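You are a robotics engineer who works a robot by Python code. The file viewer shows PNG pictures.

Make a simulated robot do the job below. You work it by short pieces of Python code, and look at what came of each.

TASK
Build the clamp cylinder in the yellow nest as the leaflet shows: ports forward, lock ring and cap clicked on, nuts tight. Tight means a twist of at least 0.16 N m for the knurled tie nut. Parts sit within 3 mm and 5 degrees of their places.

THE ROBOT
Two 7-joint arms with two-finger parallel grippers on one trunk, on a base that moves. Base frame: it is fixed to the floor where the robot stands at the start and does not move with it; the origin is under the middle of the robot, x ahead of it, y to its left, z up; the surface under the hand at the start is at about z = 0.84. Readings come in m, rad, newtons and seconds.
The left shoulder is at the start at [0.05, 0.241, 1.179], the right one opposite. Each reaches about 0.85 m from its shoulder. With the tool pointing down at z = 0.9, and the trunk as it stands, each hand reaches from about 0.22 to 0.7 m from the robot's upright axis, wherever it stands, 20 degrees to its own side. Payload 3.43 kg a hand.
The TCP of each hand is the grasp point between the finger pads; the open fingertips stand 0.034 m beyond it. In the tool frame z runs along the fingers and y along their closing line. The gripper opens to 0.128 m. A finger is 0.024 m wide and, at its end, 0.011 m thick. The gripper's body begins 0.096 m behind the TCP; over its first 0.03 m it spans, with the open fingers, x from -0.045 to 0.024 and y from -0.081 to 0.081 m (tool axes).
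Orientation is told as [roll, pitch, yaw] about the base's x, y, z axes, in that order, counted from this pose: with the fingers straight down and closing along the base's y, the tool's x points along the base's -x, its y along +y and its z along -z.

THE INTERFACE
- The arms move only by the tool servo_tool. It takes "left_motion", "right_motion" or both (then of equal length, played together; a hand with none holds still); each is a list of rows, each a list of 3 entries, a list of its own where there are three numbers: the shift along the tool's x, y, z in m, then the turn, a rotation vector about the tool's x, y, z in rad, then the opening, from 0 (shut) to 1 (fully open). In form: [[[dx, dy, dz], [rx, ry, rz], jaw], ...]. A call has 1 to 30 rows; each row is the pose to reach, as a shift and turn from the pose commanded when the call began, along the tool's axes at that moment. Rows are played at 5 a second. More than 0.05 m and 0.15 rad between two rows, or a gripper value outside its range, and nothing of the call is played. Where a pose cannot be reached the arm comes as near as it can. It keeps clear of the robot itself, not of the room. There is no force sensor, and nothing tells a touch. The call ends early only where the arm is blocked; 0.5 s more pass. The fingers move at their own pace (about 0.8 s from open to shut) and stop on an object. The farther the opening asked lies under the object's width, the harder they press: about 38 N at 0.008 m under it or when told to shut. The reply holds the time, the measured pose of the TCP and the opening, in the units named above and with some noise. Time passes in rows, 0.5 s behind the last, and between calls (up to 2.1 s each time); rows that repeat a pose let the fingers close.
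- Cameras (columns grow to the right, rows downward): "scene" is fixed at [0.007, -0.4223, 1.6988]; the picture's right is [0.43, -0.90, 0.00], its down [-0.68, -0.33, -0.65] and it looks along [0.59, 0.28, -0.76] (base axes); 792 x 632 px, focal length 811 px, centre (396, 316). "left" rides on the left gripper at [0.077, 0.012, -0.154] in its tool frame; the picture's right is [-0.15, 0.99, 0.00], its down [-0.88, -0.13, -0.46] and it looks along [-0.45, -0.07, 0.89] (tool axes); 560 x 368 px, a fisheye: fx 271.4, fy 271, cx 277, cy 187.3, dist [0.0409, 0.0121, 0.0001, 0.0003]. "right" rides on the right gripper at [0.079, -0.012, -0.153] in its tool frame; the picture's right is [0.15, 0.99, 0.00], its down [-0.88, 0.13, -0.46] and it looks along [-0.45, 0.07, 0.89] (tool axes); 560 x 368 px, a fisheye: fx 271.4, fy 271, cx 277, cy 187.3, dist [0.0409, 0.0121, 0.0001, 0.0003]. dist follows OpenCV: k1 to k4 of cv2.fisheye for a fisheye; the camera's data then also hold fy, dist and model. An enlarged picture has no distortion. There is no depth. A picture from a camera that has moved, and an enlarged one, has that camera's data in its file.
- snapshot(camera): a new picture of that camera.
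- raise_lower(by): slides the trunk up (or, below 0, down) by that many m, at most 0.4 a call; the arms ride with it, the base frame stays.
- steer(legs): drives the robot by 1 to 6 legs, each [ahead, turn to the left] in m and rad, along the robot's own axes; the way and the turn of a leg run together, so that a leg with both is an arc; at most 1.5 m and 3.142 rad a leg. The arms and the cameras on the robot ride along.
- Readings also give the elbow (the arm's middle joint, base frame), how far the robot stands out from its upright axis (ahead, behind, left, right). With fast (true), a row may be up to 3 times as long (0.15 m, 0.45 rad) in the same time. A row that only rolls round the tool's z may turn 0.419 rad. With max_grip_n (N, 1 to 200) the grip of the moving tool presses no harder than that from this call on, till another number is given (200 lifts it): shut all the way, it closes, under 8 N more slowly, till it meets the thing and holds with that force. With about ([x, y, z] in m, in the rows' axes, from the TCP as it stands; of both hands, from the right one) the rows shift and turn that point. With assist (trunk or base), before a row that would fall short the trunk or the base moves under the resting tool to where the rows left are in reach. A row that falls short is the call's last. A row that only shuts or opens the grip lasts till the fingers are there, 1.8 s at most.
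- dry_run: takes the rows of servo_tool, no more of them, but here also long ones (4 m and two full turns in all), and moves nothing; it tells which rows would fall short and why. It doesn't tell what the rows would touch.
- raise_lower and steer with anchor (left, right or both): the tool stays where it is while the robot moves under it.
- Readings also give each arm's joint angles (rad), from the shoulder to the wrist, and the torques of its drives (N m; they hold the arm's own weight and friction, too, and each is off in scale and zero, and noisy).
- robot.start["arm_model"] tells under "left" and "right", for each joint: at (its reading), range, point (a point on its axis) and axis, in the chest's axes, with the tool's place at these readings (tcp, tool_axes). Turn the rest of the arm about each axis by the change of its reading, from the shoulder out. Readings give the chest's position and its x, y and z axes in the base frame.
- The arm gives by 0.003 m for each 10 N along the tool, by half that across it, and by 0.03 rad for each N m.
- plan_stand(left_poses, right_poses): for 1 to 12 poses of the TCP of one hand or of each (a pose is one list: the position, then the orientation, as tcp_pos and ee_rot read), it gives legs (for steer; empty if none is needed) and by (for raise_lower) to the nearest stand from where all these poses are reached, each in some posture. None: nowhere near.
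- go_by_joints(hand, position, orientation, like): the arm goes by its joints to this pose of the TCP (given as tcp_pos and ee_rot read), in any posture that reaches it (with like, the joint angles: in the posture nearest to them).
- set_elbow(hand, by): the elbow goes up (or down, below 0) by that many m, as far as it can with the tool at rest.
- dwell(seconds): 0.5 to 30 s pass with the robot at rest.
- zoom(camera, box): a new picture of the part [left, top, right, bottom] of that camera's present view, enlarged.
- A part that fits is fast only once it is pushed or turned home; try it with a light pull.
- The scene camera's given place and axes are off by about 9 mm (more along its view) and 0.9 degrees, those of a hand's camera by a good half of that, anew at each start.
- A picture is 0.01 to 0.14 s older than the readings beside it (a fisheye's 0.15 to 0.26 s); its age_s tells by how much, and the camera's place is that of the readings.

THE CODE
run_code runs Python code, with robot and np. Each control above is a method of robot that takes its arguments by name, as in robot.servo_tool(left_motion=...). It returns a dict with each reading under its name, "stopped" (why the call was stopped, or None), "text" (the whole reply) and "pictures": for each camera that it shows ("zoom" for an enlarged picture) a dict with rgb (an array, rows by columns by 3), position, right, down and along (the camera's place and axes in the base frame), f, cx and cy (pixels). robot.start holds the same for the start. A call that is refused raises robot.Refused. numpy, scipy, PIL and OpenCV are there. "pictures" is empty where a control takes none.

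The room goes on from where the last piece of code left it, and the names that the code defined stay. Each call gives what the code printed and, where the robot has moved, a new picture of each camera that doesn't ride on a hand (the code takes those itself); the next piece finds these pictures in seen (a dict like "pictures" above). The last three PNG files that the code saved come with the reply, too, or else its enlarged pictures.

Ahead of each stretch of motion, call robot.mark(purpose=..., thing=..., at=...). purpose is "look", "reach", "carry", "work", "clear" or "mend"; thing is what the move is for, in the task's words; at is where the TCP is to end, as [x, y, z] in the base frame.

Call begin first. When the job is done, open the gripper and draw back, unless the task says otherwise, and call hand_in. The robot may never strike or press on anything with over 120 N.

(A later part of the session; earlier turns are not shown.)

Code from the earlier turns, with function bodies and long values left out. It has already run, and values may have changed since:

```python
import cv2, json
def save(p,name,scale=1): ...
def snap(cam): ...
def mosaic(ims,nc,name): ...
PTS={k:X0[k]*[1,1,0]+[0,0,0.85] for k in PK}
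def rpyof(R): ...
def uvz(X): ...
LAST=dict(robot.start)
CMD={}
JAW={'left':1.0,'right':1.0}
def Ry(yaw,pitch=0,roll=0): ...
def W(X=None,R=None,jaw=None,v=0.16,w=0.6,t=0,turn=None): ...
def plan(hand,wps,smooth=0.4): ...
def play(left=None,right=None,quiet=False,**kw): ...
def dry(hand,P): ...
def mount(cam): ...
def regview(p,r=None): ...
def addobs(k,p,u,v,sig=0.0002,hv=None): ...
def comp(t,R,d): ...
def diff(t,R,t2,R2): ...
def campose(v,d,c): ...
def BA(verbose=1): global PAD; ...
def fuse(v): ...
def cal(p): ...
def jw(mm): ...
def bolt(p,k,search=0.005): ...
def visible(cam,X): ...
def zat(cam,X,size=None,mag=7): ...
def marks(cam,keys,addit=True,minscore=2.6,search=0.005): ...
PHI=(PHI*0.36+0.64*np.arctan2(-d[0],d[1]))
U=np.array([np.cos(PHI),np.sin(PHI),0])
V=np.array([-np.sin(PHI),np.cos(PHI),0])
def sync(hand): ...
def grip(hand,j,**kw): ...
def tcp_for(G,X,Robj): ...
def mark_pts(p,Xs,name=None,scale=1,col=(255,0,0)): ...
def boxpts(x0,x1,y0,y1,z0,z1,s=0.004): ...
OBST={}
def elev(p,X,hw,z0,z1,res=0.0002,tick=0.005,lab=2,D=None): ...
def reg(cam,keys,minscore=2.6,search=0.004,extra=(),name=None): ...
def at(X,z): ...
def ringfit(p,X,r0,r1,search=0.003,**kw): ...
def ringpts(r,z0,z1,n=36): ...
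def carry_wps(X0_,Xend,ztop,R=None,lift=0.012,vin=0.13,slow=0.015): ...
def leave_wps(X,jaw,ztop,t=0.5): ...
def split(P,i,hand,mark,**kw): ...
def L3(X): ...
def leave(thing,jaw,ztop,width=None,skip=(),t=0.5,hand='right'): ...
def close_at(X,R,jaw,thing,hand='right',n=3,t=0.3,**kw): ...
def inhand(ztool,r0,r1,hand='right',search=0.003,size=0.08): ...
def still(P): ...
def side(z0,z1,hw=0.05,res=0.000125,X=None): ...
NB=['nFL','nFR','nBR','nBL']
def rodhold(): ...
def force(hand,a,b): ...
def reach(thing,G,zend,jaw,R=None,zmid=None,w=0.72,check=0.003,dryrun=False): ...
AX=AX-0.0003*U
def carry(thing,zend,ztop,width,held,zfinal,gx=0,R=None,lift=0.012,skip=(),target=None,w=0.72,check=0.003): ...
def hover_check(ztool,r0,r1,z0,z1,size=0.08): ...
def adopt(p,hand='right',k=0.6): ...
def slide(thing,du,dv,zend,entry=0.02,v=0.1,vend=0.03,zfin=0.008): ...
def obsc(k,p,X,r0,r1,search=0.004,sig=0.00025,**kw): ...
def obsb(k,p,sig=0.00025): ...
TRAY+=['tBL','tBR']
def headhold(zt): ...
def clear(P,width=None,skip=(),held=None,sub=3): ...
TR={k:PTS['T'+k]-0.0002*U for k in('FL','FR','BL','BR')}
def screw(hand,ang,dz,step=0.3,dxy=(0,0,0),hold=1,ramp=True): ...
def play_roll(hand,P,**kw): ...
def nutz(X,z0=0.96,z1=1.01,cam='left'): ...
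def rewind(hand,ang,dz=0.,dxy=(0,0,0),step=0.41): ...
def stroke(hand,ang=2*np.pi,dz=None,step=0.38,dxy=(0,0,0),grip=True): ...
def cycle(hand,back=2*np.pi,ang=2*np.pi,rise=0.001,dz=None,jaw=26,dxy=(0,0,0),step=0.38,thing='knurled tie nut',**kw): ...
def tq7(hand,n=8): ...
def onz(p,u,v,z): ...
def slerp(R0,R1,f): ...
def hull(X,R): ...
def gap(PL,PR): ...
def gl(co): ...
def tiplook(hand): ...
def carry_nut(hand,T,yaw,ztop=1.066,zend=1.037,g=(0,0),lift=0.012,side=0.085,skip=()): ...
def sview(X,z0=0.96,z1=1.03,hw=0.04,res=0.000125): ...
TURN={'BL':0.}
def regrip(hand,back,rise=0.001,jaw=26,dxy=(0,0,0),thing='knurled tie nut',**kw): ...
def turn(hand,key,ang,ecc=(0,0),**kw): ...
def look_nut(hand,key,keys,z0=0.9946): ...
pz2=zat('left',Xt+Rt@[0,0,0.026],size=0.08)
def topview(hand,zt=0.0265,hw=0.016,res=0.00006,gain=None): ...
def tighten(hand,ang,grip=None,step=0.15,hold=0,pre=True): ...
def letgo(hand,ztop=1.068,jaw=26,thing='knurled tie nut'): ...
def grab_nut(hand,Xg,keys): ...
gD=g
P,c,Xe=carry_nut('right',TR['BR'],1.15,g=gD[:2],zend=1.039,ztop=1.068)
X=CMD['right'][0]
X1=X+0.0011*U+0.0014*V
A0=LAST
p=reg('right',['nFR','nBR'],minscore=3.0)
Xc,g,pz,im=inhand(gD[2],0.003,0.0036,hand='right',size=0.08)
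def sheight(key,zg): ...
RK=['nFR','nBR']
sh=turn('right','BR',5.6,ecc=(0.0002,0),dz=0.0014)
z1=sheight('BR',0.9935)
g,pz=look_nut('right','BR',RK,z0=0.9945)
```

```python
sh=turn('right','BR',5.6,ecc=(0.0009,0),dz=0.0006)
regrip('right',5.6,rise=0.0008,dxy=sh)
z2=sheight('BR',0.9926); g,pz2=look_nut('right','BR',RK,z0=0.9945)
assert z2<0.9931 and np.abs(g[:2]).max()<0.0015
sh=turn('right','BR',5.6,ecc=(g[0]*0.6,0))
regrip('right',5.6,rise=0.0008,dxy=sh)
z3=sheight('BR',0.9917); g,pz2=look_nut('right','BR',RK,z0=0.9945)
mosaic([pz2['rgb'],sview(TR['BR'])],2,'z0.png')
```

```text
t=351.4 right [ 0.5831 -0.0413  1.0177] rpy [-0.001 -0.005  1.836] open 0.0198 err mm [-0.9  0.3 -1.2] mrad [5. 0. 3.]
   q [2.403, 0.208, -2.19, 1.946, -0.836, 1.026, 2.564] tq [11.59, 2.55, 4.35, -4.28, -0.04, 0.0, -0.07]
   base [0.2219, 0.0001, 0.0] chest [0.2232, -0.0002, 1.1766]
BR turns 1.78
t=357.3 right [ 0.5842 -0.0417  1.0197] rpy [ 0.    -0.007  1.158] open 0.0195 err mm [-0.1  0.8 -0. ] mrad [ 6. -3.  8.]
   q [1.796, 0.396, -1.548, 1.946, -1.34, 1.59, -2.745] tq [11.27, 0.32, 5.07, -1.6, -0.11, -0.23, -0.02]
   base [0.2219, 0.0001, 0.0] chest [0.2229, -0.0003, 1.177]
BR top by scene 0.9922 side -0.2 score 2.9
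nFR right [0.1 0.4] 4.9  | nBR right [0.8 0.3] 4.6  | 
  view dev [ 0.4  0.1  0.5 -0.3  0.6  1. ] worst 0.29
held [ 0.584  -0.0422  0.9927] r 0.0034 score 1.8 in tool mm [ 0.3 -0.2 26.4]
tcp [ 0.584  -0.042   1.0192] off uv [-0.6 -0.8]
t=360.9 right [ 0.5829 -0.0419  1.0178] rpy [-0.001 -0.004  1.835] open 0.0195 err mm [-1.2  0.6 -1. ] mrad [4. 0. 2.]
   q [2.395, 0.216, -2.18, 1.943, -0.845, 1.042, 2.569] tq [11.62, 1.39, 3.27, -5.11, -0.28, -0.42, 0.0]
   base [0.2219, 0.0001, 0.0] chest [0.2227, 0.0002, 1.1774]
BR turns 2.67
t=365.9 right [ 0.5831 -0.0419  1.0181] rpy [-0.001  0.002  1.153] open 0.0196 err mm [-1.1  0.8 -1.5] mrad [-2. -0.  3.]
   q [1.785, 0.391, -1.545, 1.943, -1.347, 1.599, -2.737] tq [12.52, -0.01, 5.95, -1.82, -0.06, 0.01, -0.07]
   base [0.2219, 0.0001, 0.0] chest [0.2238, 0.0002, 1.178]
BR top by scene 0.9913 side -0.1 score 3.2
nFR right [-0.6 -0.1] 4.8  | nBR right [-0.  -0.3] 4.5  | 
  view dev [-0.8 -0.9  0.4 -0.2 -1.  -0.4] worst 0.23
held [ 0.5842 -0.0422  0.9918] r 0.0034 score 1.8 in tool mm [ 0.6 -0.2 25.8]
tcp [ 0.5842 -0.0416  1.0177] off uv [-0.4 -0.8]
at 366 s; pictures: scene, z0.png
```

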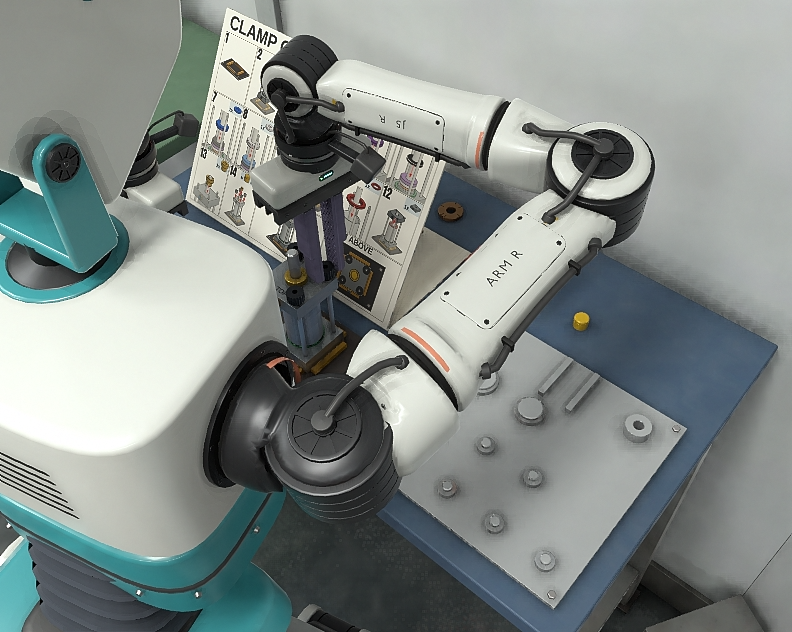

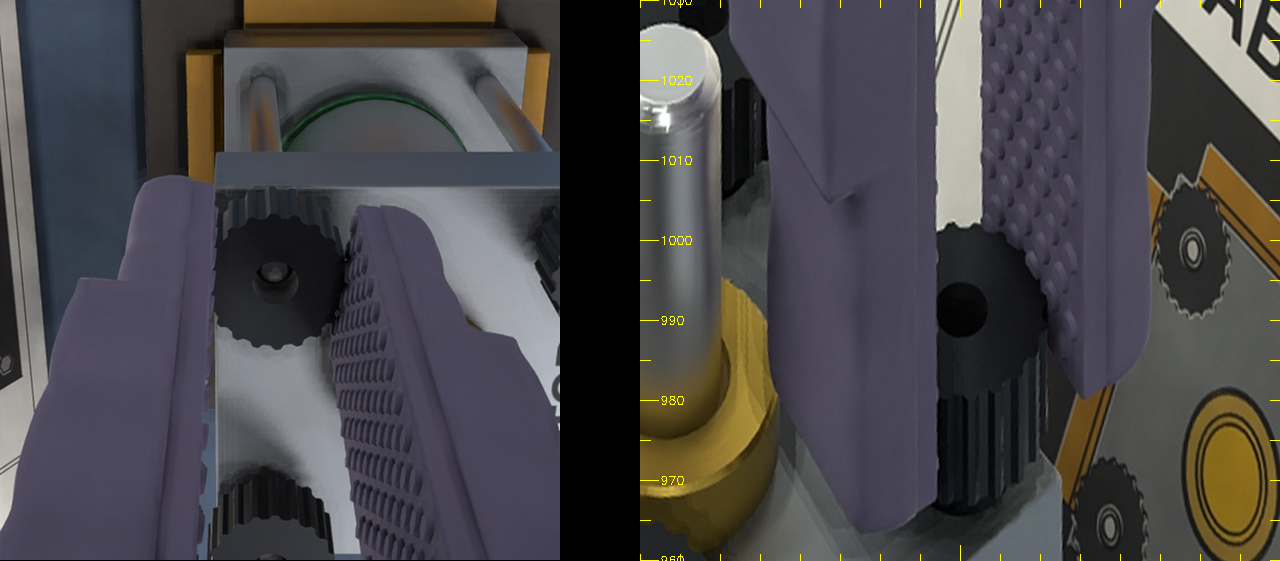

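```python
sh=turn('right','BR',5.6,ecc=(g[0]*0.5,0))
regrip('right',4.6,rise=0.0006,dxy=sh,max_grip_n=200)
z3=sheight('BR',0.9908); g,pz2=look_nut('right','BR',RK,z0=0.9945)
t0=topview('right')
X,R=CMD['right']; robot.mark(purpose='work',thing='knurled tie nut',at=L3(X))
r=play_roll('right',screw('right',3.1,0.0004,step=0.3,hold=0)); TURN['BR']+=3.1; print(TURN['BR']/2/np.pi)
t1=topview('right')
mosaic([t0,t1],2,'z0.png')
```

```text
t=369.5 right [ 0.5837 -0.0425  1.0179] rpy [-0.006 -0.002  1.835] open 0.0196 err mm [-0.3  0.1 -0.8] mrad [ 3. -5.  2.]
   q [2.382, 0.225, -2.164, 1.948, -0.867, 1.051, 2.588] tq [11.4, 1.23, 3.68, -3.64, 0.11, -0.1, 0.0]
   base [0.2219, 0.0001, 0.0] chest [0.2234, 0.0004, 1.1764]
BR turns 3.57
t=373.9 right [ 0.5842 -0.0432  1.0177] rpy [ 0.006 -0.001  0.149] open 0.0196 err mm [ 0.1 -0.3 -1.6] mrad [ 6. -0. -1.]
   q [1.861, 0.396, -1.618, 1.944, -1.299, 1.529, -1.754] tq [12.52, 0.26, 5.9, -1.94, 0.11, -0.32, -0.08]
   base [0.2219, 0.0, 0.0] chest [0.2234, 0.0001, 1.1767]
BR top by scene 0.9905 side 0.0 score 3.2
nFR right [ 0.  -1.4] 4.4  | nBR right [-0.  -0.8] 4.4  | 
  view dev [-0.7  1.2 -0.4 -1.1  0.3  0.1] worst 0.36
held [ 0.5841 -0.0421  0.9909] r 0.003 score 2.1 in tool mm [ 0.7 -0.3 27.2]
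tcp [ 0.5848 -0.0419  1.0181] off uv [-0.6 -0.7]
t=376.7 right [ 0.5839 -0.0431  1.0172] rpy [-0.005  0.008 -2.945] open 0.0189 err mm [-0.2 -0.2 -1.7] mrad [ 6. -7.  5.]
   q [2.155, 0.34, -1.925, 1.951, -1.098, 1.258, 1.241] tq [12.17, 0.39, 4.69, -3.08, 0.1, -0.22, 0.12]
   base [0.2219, 0.0001, 0.0] chest [0.2228, 0.0002, 1.1754]
4.058451048843331
at 377 s; pictures: scene, z0.png
```

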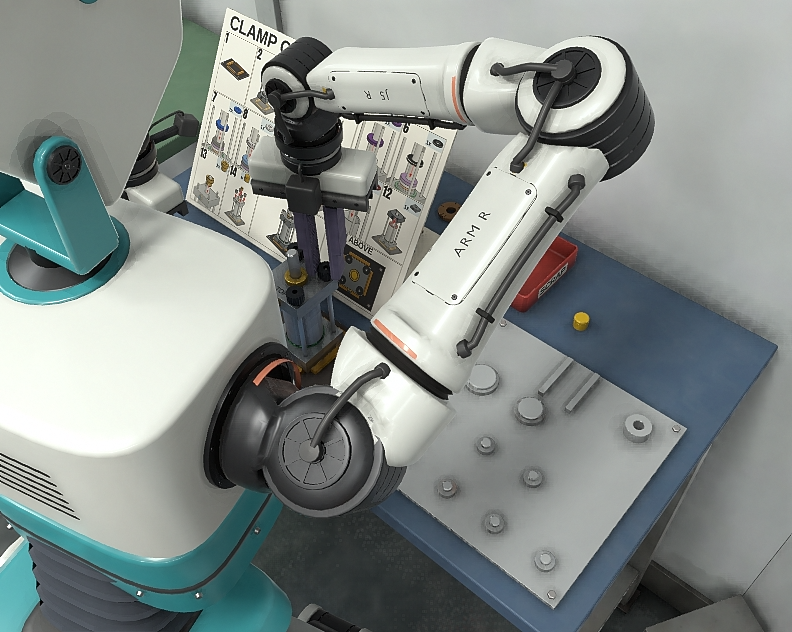

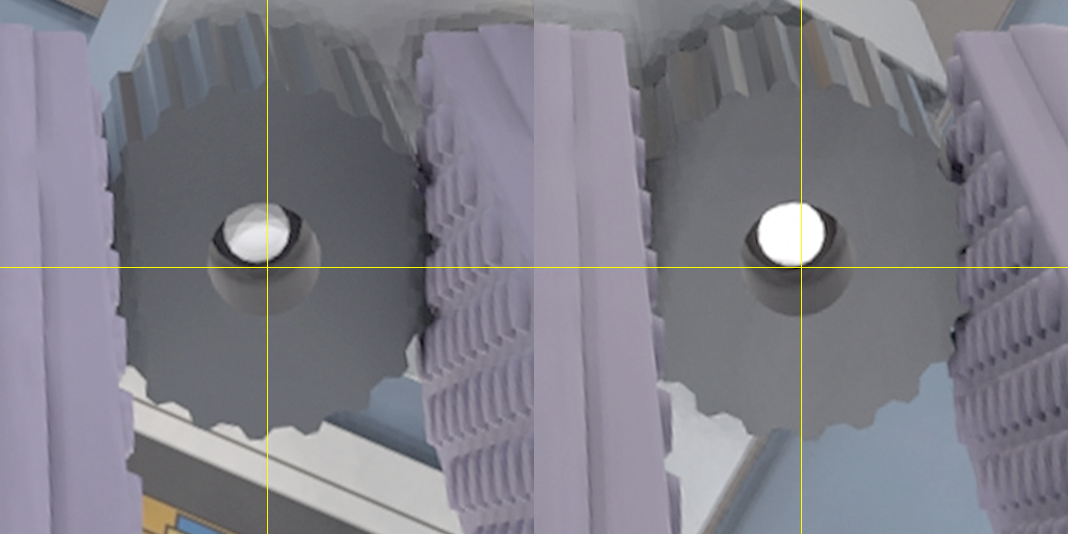

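```python
r=tighten('right',0.28,step=0.14)
t2=topview('right')
mosaic([t1,t2],2,'z0.png')
```

```text
t=377.5 right [ 0.5837 -0.0433  1.0172] rpy [-0.004  0.006  3.064] open 0.0189 err mm [-0.4 -0.4 -1.7] mrad [ 3. -6. 11.]
   q [2.201, 0.323, -1.97, 1.95, -1.059, 1.22, 1.491] tq [11.97, 0.7, 4.82, -3.79, 0.08, -0.17, 0.19]
   base [0.2219, 0.0001, 0.0] chest [0.2243, 0.0, 1.176]
at 377 s; pictures: scene, z0.png
```

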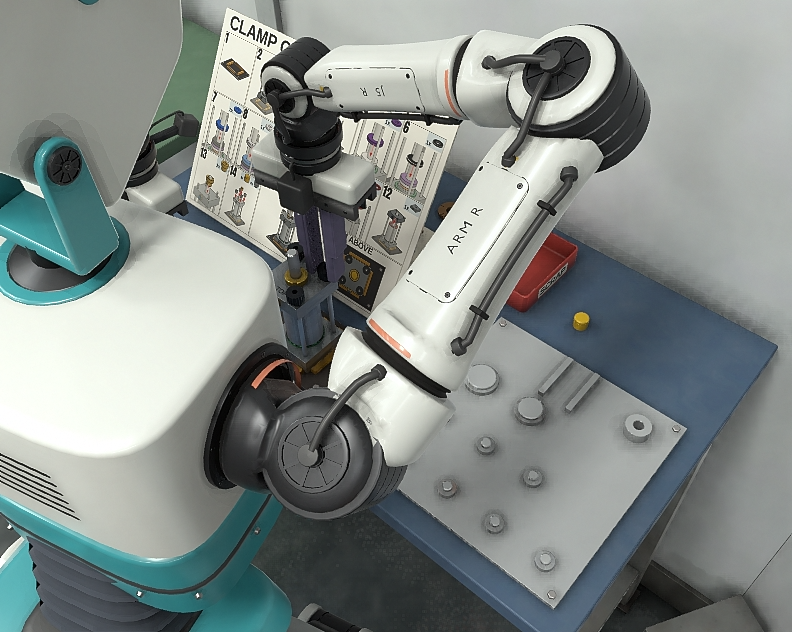

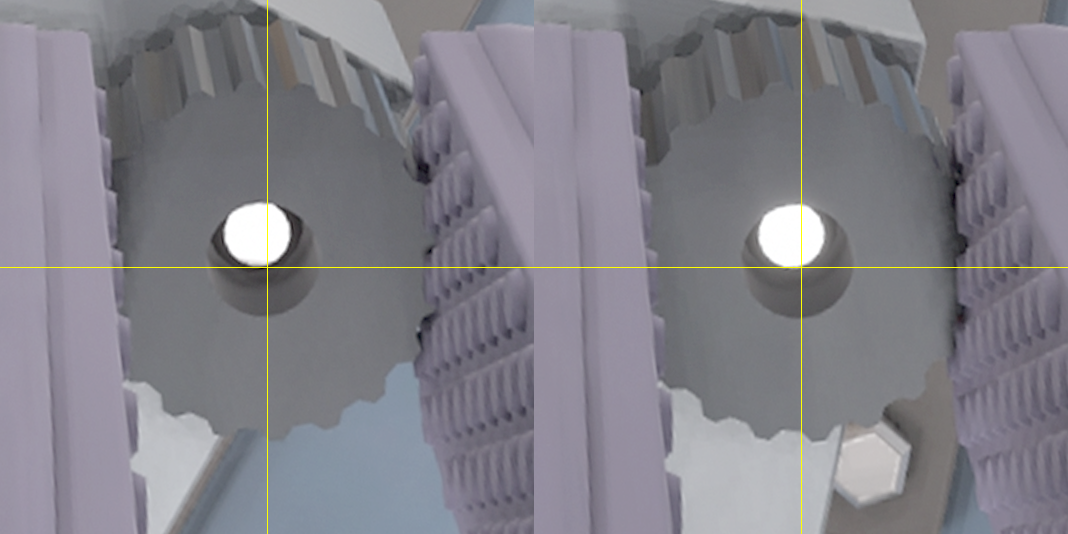

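```python
r=tighten('right',0.26,step=0.13)
t3=topview('right')
mosaic([t2,t3],2,'z0.png')
```

```text
t=378.5 right [ 0.5839 -0.0434  1.0172] rpy [0.001 0.004 2.801] open 0.019 err mm [-0.2 -0.5 -1.7] mrad [-2. -3.  8.]
   q [2.231, 0.305, -2.004, 1.944, -1.028, 1.196, 1.733] tq [12.0, 0.61, 4.97, -4.34, 0.12, -0.81, 0.31]
   base [0.2219, 0.0, 0.0] chest [0.2241, -0.0003, 1.176]
at 378 s; pictures: scene, z0.png
```

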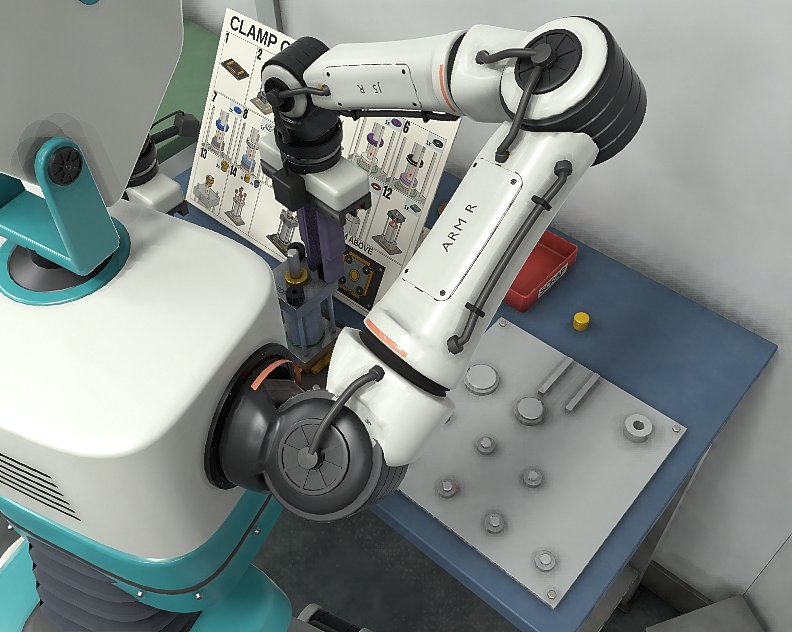

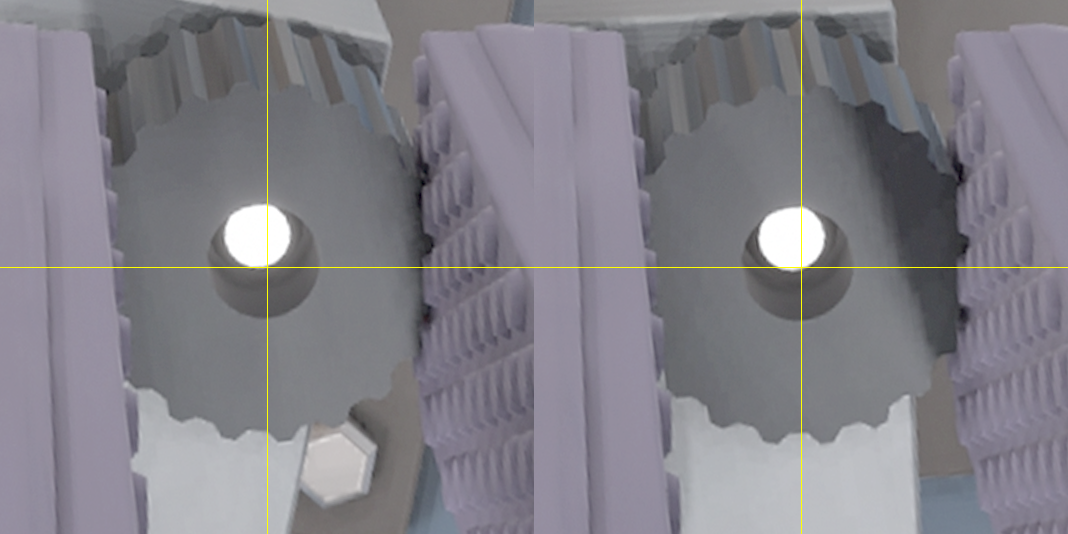

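```python
OBST['nutBR']=(TR['BR'][0],TR['BR'][1],0.011,0.9907)
def hop(hand,kfrom,kto,turn_,off=(0,0,0),zg=1.0186,jaw=32,ztop=1.063):
    X,R=CMD[hand]; G=at(X+TR[kto]-TR[kfrom]+np.array(off),zg); d=at(G-X,0)
    j0=JAW[hand]; JAW[hand]=jw(26)
    P=[(X,R,jw(26))]+plan(hand,[W(X+[0,0,0.014],v=0.06),W(at(X,ztop-0.004),turn=0.15*turn_,v=0.12,w=0.72),W(at(X+0.5*d,ztop+0.003),turn=0.35*turn_,jaw=jw(jaw),v=0.12,w=0.72),W(at(G,ztop-0.004),turn=0.35*turn_,v=0.12,w=0.72),W(at(G,1.035),turn=0.15*turn_,v=0.1,w=0.72),W(G,v=0.04)],smooth=0.3); JAW[hand]=j0
    return still(P),G
P,G=hop('right','BR','FR',(PHI-np.pi/2+2*np.pi)-rpyof(CMD['right'][1])[2],off=-0.0002*U+0.0006*V)
print(G,rpyof(P[-1][1])); c=clear(P,skip=('tie+1-1','tie-1-1')); dry('right',P); assert c>0.001
robot.mark(purpose='reach',thing='knurled tie nut',at=L3(G))
play(right=P)
TURN['FR']=4*2*np.pi
g,pz=look_nut('right','FR',NB)
mosaic([pz['rgb'],topview('right')],2,'z0.png')
print(LAST["right joints allow a turn about the tool's z of"])
```

```text
[ 0.5338 -0.0288  1.0186] [ 0.      0.     -1.8402]
clearance mm: {'tie+1+1': (26.3, 0.0), 'rod': (3.6, 3.7), 'tube': (13.1, 17.0), 'collar': (4.0, 17.0), 'nutFR': (4.5, 15.7), 'nutBL': (18.3, 0.0), 'nutBR': (0.5, 0.7)} rows 19
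every row is in reach
Traceback (most recent call last):
  File "code130", line 9, in <module>
    print(G,rpyof(P[-1][1])); c=clear(P,skip=('tie+1-1','tie-1-1')); dry('right',P); assert c>0.001
                                                                                            ^^^^^^^
AssertionError
at 378 s; pictures: scene
```

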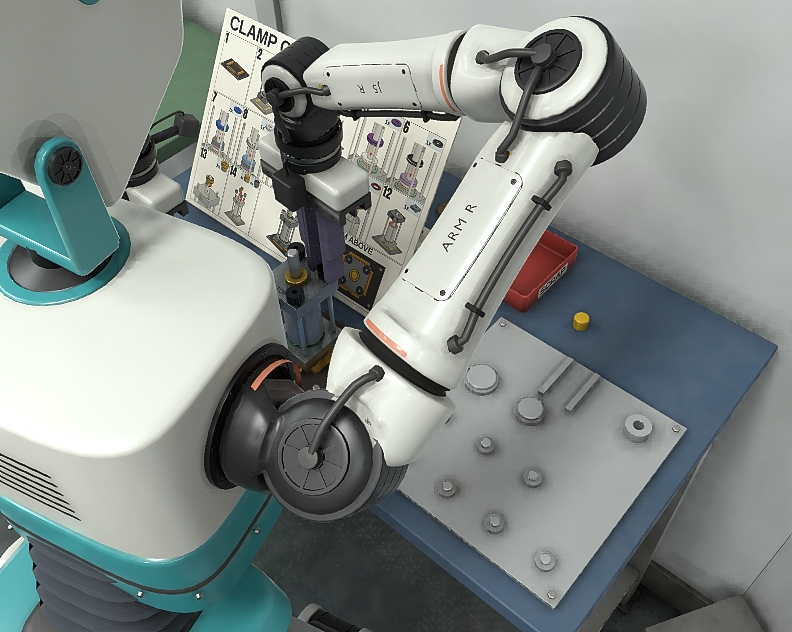

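```python
c=clear(P,skip=('tie+1-1','tie-1-1','nutBR')); assert c>0.003
robot.mark(purpose='reach',thing='knurled tie nut',at=L3(G))
play(right=P)
TURN['FR']=4*2*np.pi
g,pz=look_nut('right','FR',NB)
mosaic([pz['rgb'],topview('right')],2,'z0.png')
print(LAST["right joints allow a turn about the tool's z of"])
```

```text
clearance mm: {'tie+1+1': (26.3, 0.0), 'rod': (3.6, 3.7), 'tube': (13.1, 17.0), 'collar': (4.0, 17.0), 'nutFR': (4.5, 15.7), 'nutBL': (18.3, 0.0)} rows 19
t=382.8 right [ 0.5336 -0.0294  1.017 ] rpy [ 0.001  0.006 -1.836] open 0.0315 err mm [-0.2 -0.6 -1.6] mrad [ 6. -3.  4.]
   q [2.035, 0.335, -1.735, 2.079, -1.189, 1.358, 0.358] tq [11.23, 1.04, 5.12, -2.56, -0.02, -0.18, 0.0]
   base [0.2219, 0.0001, 0.0] chest [0.2242, 0.0, 1.1764]
nFL right [-0.8 -0.4] 4.5  | nFR right [-0.6  1.5] 2.0 skip | nBR right [3.  1.5] 1.4 skip | nBL right [-1.1 -0.3] 4.4  | 
  view dev [ 1.5  0.6 -0.4  0.3 -0.3 -1.2] worst 0.19
held [ 0.5342 -0.028   0.9906] r 0.0034 score 2.0 in tool mm [-0.1 -0.4 26.8]
tcp [ 0.5346 -0.0282  1.0174] off uv [-0.3 -0. ]
[3.665, -3.491]
at 383 s; pictures: scene, z0.png
```

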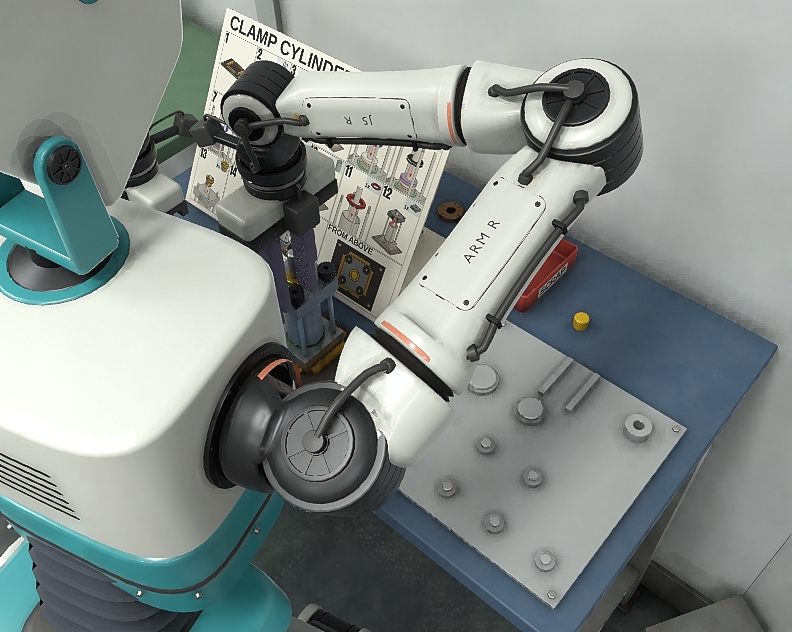

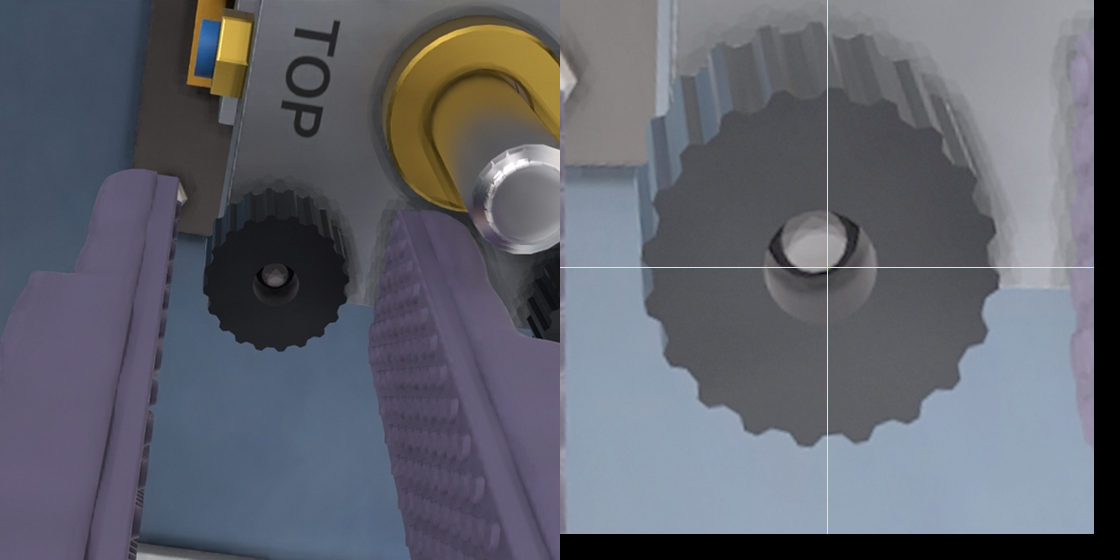

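```python
t0=topview('right')
r=tighten('right',0.36,grip=200,step=0.12)
t1=topview('right')
mosaic([t0,t1],2,'z0.png')
```

```text
t=384.3 right [ 0.534  -0.0295  1.0169] rpy [ 0.002  0.007 -2.202] open 0.0316 err mm [ 0.2 -0.7 -1.7] mrad [ 4. -6. -2.]
   q [2.072, 0.328, -1.768, 2.077, -1.166, 1.326, 0.71] tq [11.65, 0.4, 4.82, -2.98, 0.04, -0.17, -0.02]
   base [0.2219, 0.0001, 0.0] chest [0.2242, 0.0001, 1.1764]
at 384 s; pictures: scene, z0.png
```

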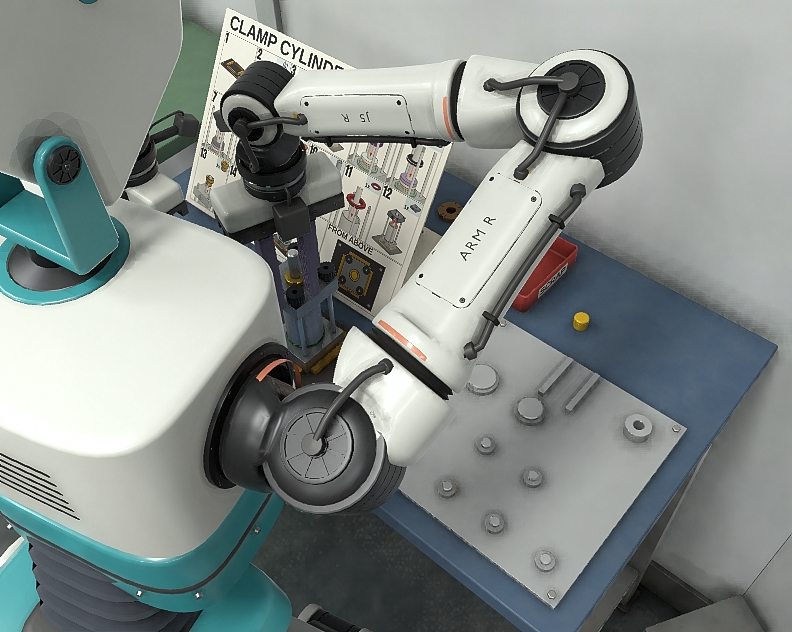

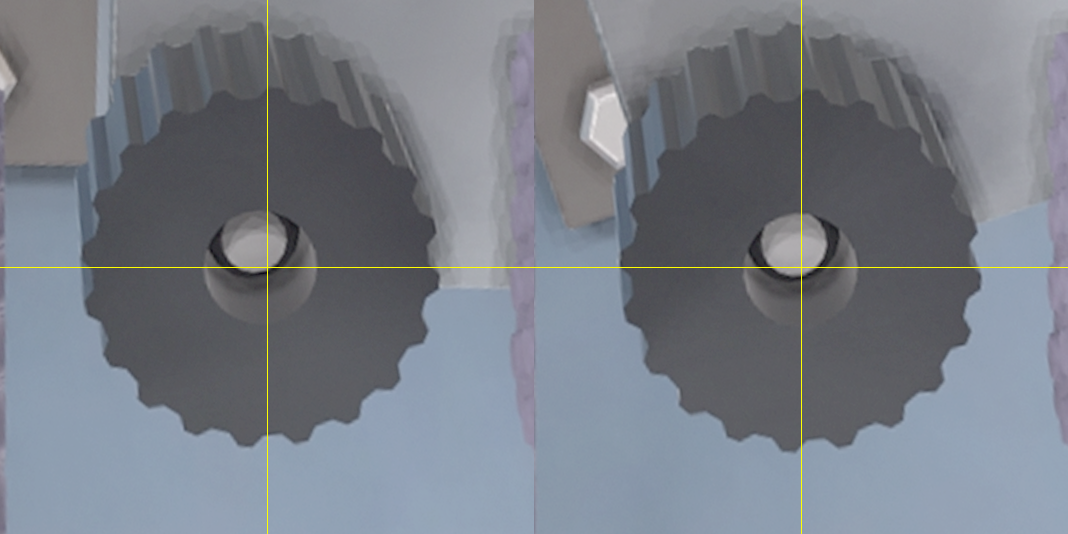

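```python
def tighten(hand,ang,grip=None,step=0.15,hold=0,pre=True):
    X,R=CMD[hand]; robot.mark(purpose='work',thing='knurled tie nut',at=L3(X)); JAW[hand]=0.0
    P=([(X,R,0.0)] if (grip and pre) else [])+screw(hand,ang,0,step=step,hold=hold,ramp=False)
    return play_roll(hand,P,**({'max_grip_n':grip} if grip else {}))
r=tighten('right',0.36,grip=200,step=0.12)
t2=topview('right')
mosaic([t1,t2],2,'z0.png')
```

```text
t=385.9 right [ 0.5341 -0.0295  1.0168] rpy [ 0.001  0.005 -2.555] open 0.0197 err mm [ 0.3 -0.7 -1.8] mrad [ 2. -5.  5.]
   q [2.128, 0.314, -1.819, 2.077, -1.129, 1.278, 1.042] tq [11.24, 0.79, 4.66, -3.11, 0.12, -0.19, 0.11]
   base [0.2219, 0.0001, 0.0] chest [0.2242, 0.0001, 1.1762]
at 386 s; pictures: scene, z0.png
```

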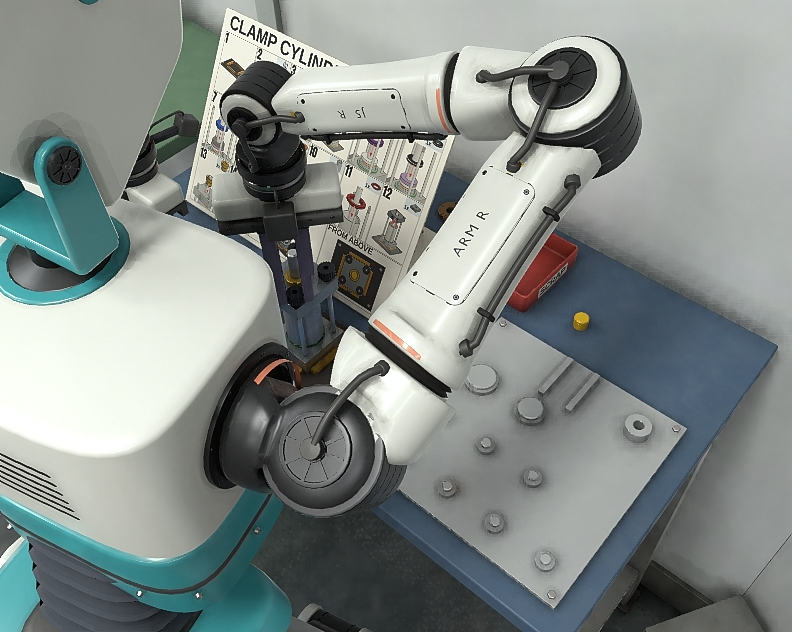

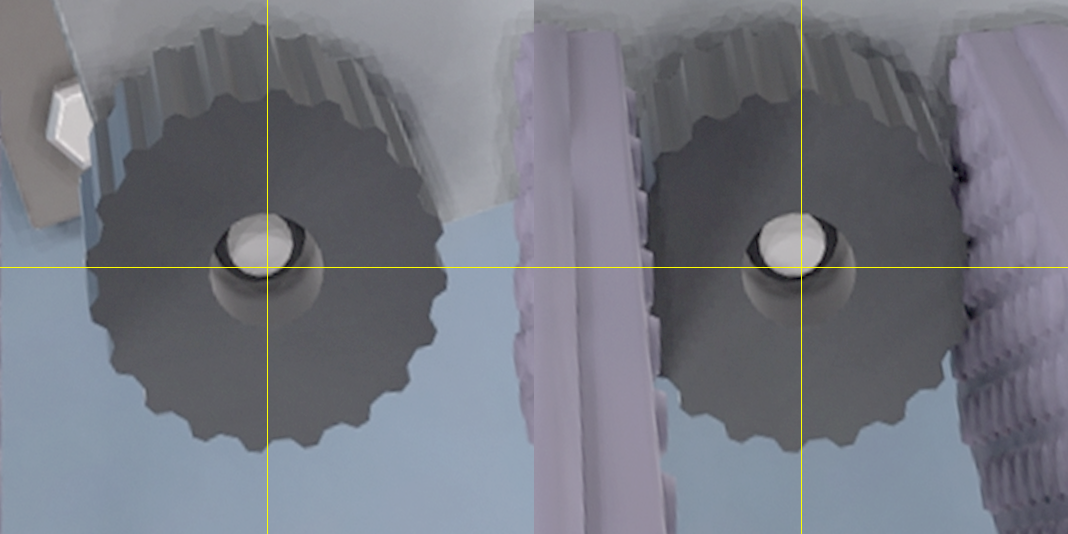

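```python
r=tighten('right',0.52,step=0.13)
t3=topview('right')
mosaic([t2,t3],2,'z0.png')
```

```text
t=387.0 right [ 0.534  -0.0298  1.0168] rpy [-0.004  0.006 -3.077] open 0.0197 err mm [ 0.2 -1.  -1.8] mrad [ 4. -6.  3.]
   q [2.19, 0.302, -1.878, 2.079, -1.084, 1.216, 1.531] tq [11.1, 0.82, 4.38, -3.17, 0.11, -0.19, 0.11]
   base [0.2219, 0.0001, 0.0] chest [0.2243, 0.0, 1.1762]
at 387 s; pictures: scene, z0.png
```

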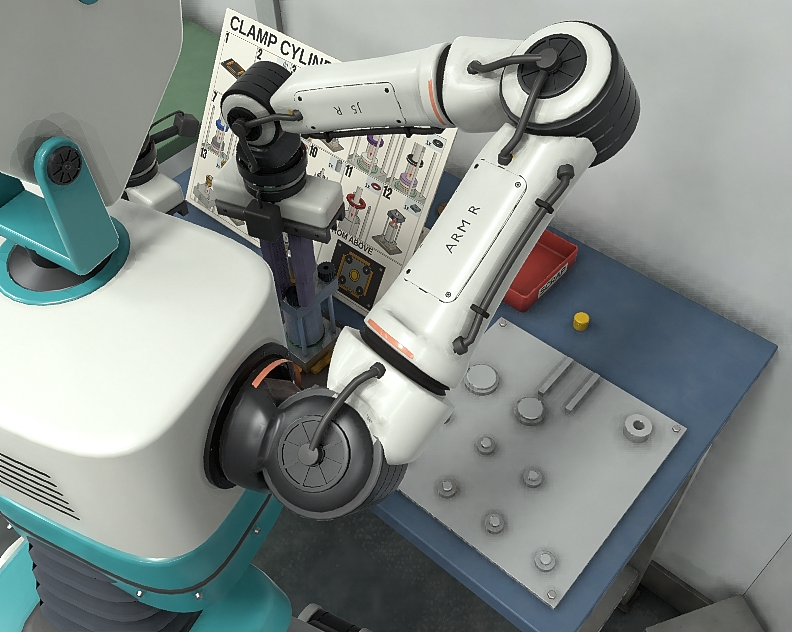

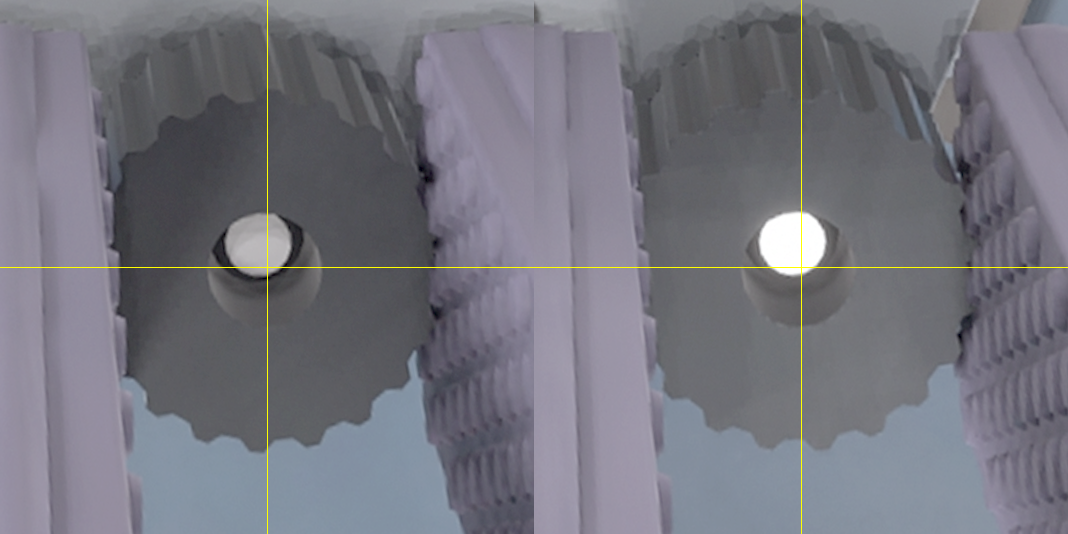

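```python
def kphase(im):
    """angle of the knurl's ribs in a top view, degrees modulo 18, counter-clockwise positive"""
    g=im.astype(float).mean(2); c=im.shape[0]//2
    g[c,:]=(g[c-1,:]+g[c+1,:])/2; g[:,c]=(g[:,c-1]+g[:,c+1])/2
    best_=None; th=np.radians(np.arange(-45,45,0.5))
    for cx in range(c-14,c+15,2):
        for cy in range(c-30,c+16,2):
            v=cv2.remap(g.astype(np.float32),(cx+174*np.sin(th))[None].astype(np.float32),(cy+174*np.cos(th))[None].astype(np.float32),cv2.INTER_LINEAR)[0]
            v=v-np.convolve(np.pad(v,18,'edge'),np.ones(37)/37,'valid'); z=-(v*np.exp(1j*20*th)).sum()
            if best_ is None or abs(z)>abs(best_[0]): best_=(z,cx,cy)
    return np.degrees(np.angle(best_[0]))/20
TQ0={'right':-0.04,'left':0.20}
def twist(hand): return (LAST[hand+'_joint torques'][6]-TQ0[hand])*(1 if hand=='right' else -1)
print([round(kphase(t),1) for t in (t1,t2,t3)])
ims=[t3]
for i in range(4):
    tighten('right',0.13,step=0.13); ims.append(topview('right')); print('  twist',round(twist('right'),2),'phase',round(kphase(ims[-1]),1))
    if twist('right')>0.28: break
mosaic(ims,3,'z0.png')
```

```text
[np.float64(-3.4), np.float64(-2.7), np.float64(7.3)]
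t=387.5 right [ 0.534  -0.0297  1.0168] rpy [-0.004  0.005  3.077] open 0.0193 err mm [ 0.2 -0.9 -1.8] mrad [ 4. -5.  4.]
   q [2.208, 0.295, -1.894, 2.079, -1.072, 1.203, 1.651] tq [11.12, 0.85, 4.4, -3.6, 0.13, -0.08, 0.0]
   base [0.2219, 0.0001, 0.0] chest [0.2242, 0.0001, 1.1762]
  twist 0.04 phase -3.2
t=388.0 right [ 0.5339 -0.0297  1.0167] rpy [-0.006  0.005  2.952] open 0.0194 err mm [ 0.1 -0.9 -1.9] mrad [ 5. -6.  9.]
   q [2.241, 0.284, -1.92, 2.079, -1.045, 1.176, 1.761] tq [11.19, 1.09, 4.21, -3.75, 0.19, -0.15, 0.2]
   base [0.2219, 0.0001, 0.0] chest [0.2238, 0.0, 1.1745]
  twist 0.24 phase 5.7
t=388.6 right [ 0.5338 -0.0297  1.0167] rpy [-0.005  0.004  2.826] open 0.0194 err mm [ 0.  -0.9 -1.9] mrad [ 3. -5. 13.]
   q [2.258, 0.278, -1.937, 2.079, -1.03, 1.161, 1.876] tq [11.01, 1.17, 4.0, -3.76, 0.2, -0.17, 0.32]
   base [0.2219, 0.0001, 0.0] chest [0.2238, 0.0, 1.1746]
  twist 0.36 phase 9.0
at 389 s; pictures: scene, z0.png
```

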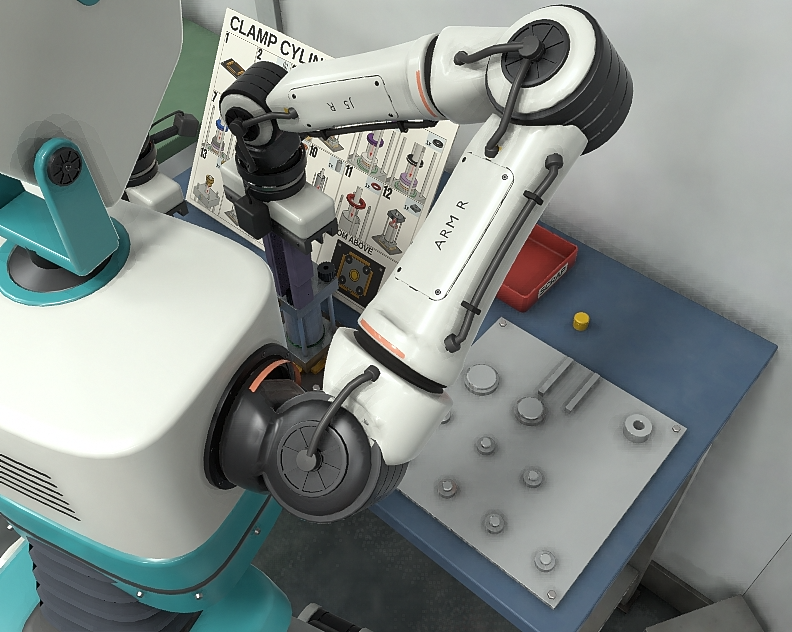

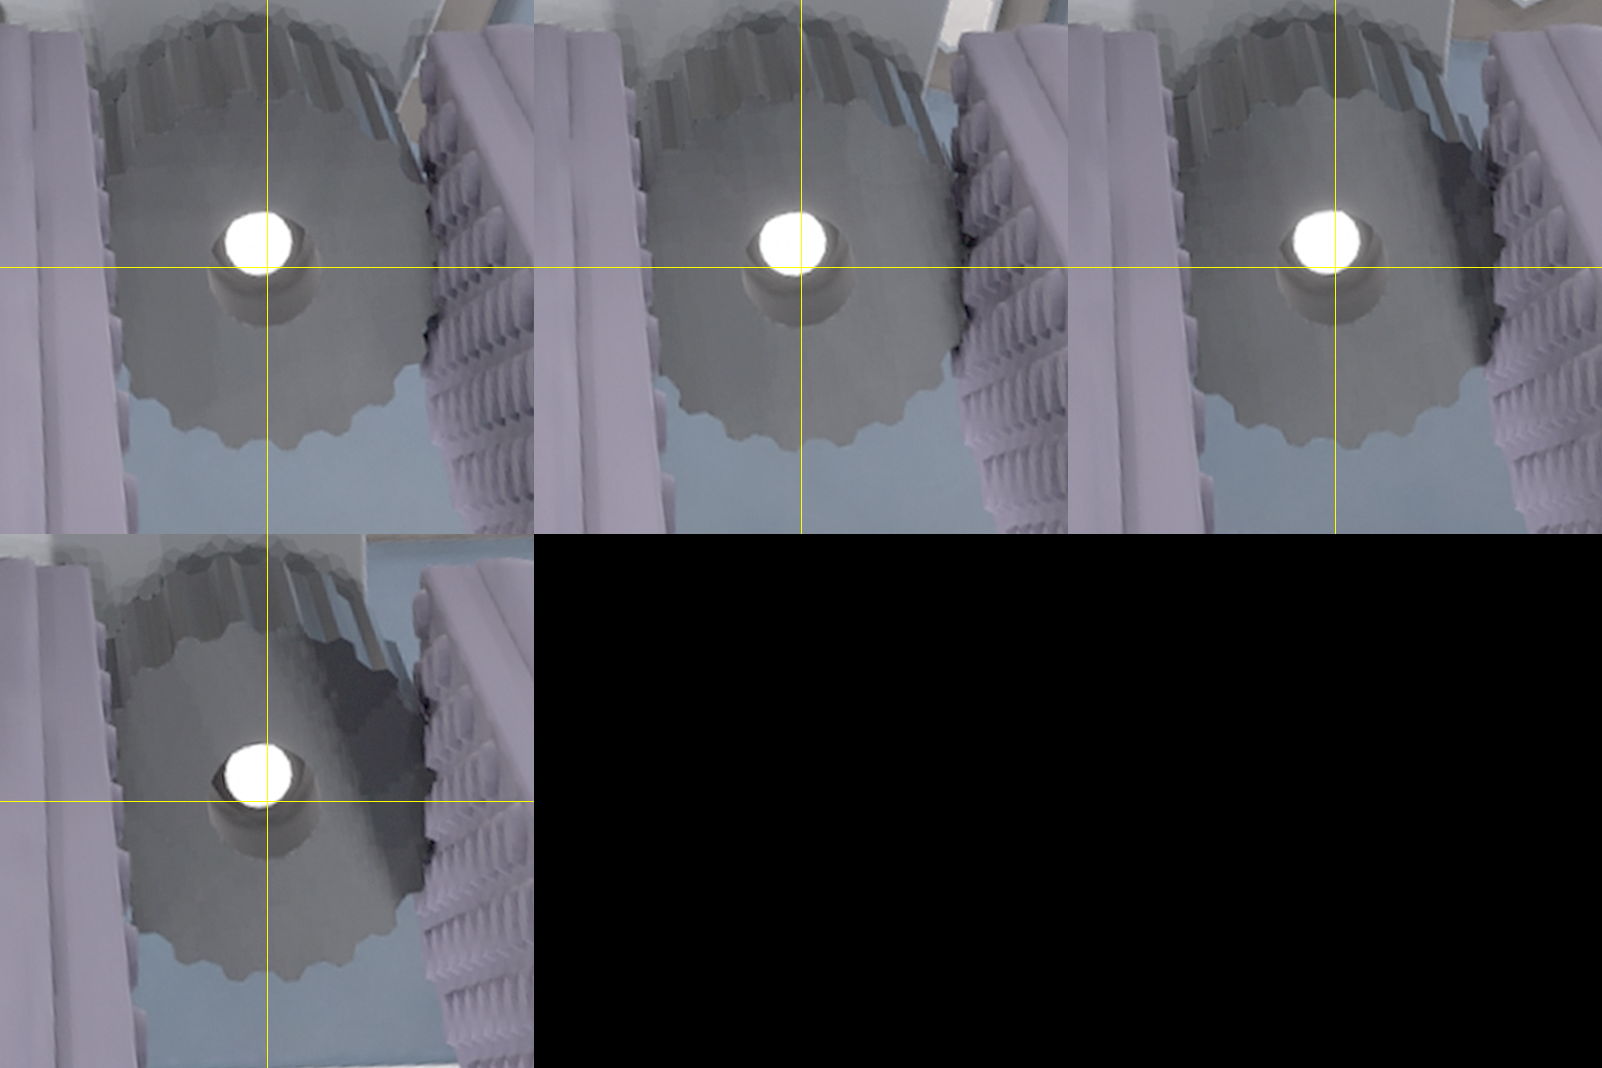

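```python
letgo('right',ztop=1.066)
X,R=CMD['right']; CP=PTS['cap']; d=at(CP-X,0); tz=(PHI-np.pi/2+2*np.pi)-rpyof(R)[2]; print(tz)
PR=still(plan('right',[W(at(X+0.2*d,1.07),turn=0.22*tz,jaw=jw(34),v=0.22,w=0.72),W(at(X+0.94*d,0.98),turn=0.72*tz,jaw=jw(42),v=0.22,w=0.72),W(at(CP,0.935),turn=0.06*tz,v=0.14,w=0.72),W(at(CP,0.912),v=0.05)]))
c=clear(PR); dry('right',PR); assert c>0.008
robot.mark(purpose='reach',thing='yellow cap',at=L3(at(CP,0.912)))
play(right=PR)
p=reg('right',TRAY,minscore=3.0); print(p['tcp'][0],rpyof(p['tcp'][1]))
pz=zat('right',CP,size=0.07)
Xn,r_,s,im=ringfit(pz,CP,0.007,0.0105,search=0.004); print('cap',Xn,r_,s)
mosaic([pz['rgb'],im,sview(AX,0.93,1.03,hw=0.06,res=0.00018)],3,'z0.png'); save(p,'r.png',1.5)
```

```text
t=390.5 right [ 0.5333 -0.0281  1.0649] rpy [-0.005  0.006  2.818] open 0.0261 err mm [-0.5  0.7 -1.1] mrad [ 3. -7.  5.]
   q [2.32, 0.311, -1.855, 2.025, -0.927, 1.274, 1.834] tq [9.73, 0.91, 4.16, -4.3, -0.05, -0.08, -0.06]
   base [0.2219, 0.0001, 0.0] chest [0.2238, 0.0, 1.1745]
1.63
clearance mm: {'rod': (13.0, 0.0)} rows 18
every row is in reach
t=394.3 right [ 0.7558 -0.3292  0.9089] rpy [-0.001  0.007 -1.841] open 0.0412 err mm [ 2.   2.1 -3.1] mrad [ 7. -1. -1.]
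   q [1.766, 0.838, -1.972, 1.407, -1.389, 1.34, -0.782] tq [14.24, -1.78, 5.76, -1.57, 0.0, -0.13, -0.03]
   base [0.2219, 0.0001, 0.0] chest [0.2238, 0.0, 1.1744]
tFR right [1.4 1.7] 2.8 skip | peg3 right [1.7 1.9] 1.6 skip | tBL right [0.4 0.8] 6.3  | tBR right [ 3.4 -2.9] 0.6 skip | 
  view dev [-0.8 -0.1 -1.   1.1  0.4  0.1] worst 0.08
[ 0.7555 -0.3299  0.9099] [-0.0021  0.0074 -1.8411]
cap [ 0.7543 -0.3306  0.856 ] 0.009900000000000008 3.6250161641950784
at 394 s; pictures: scene, r.png
```

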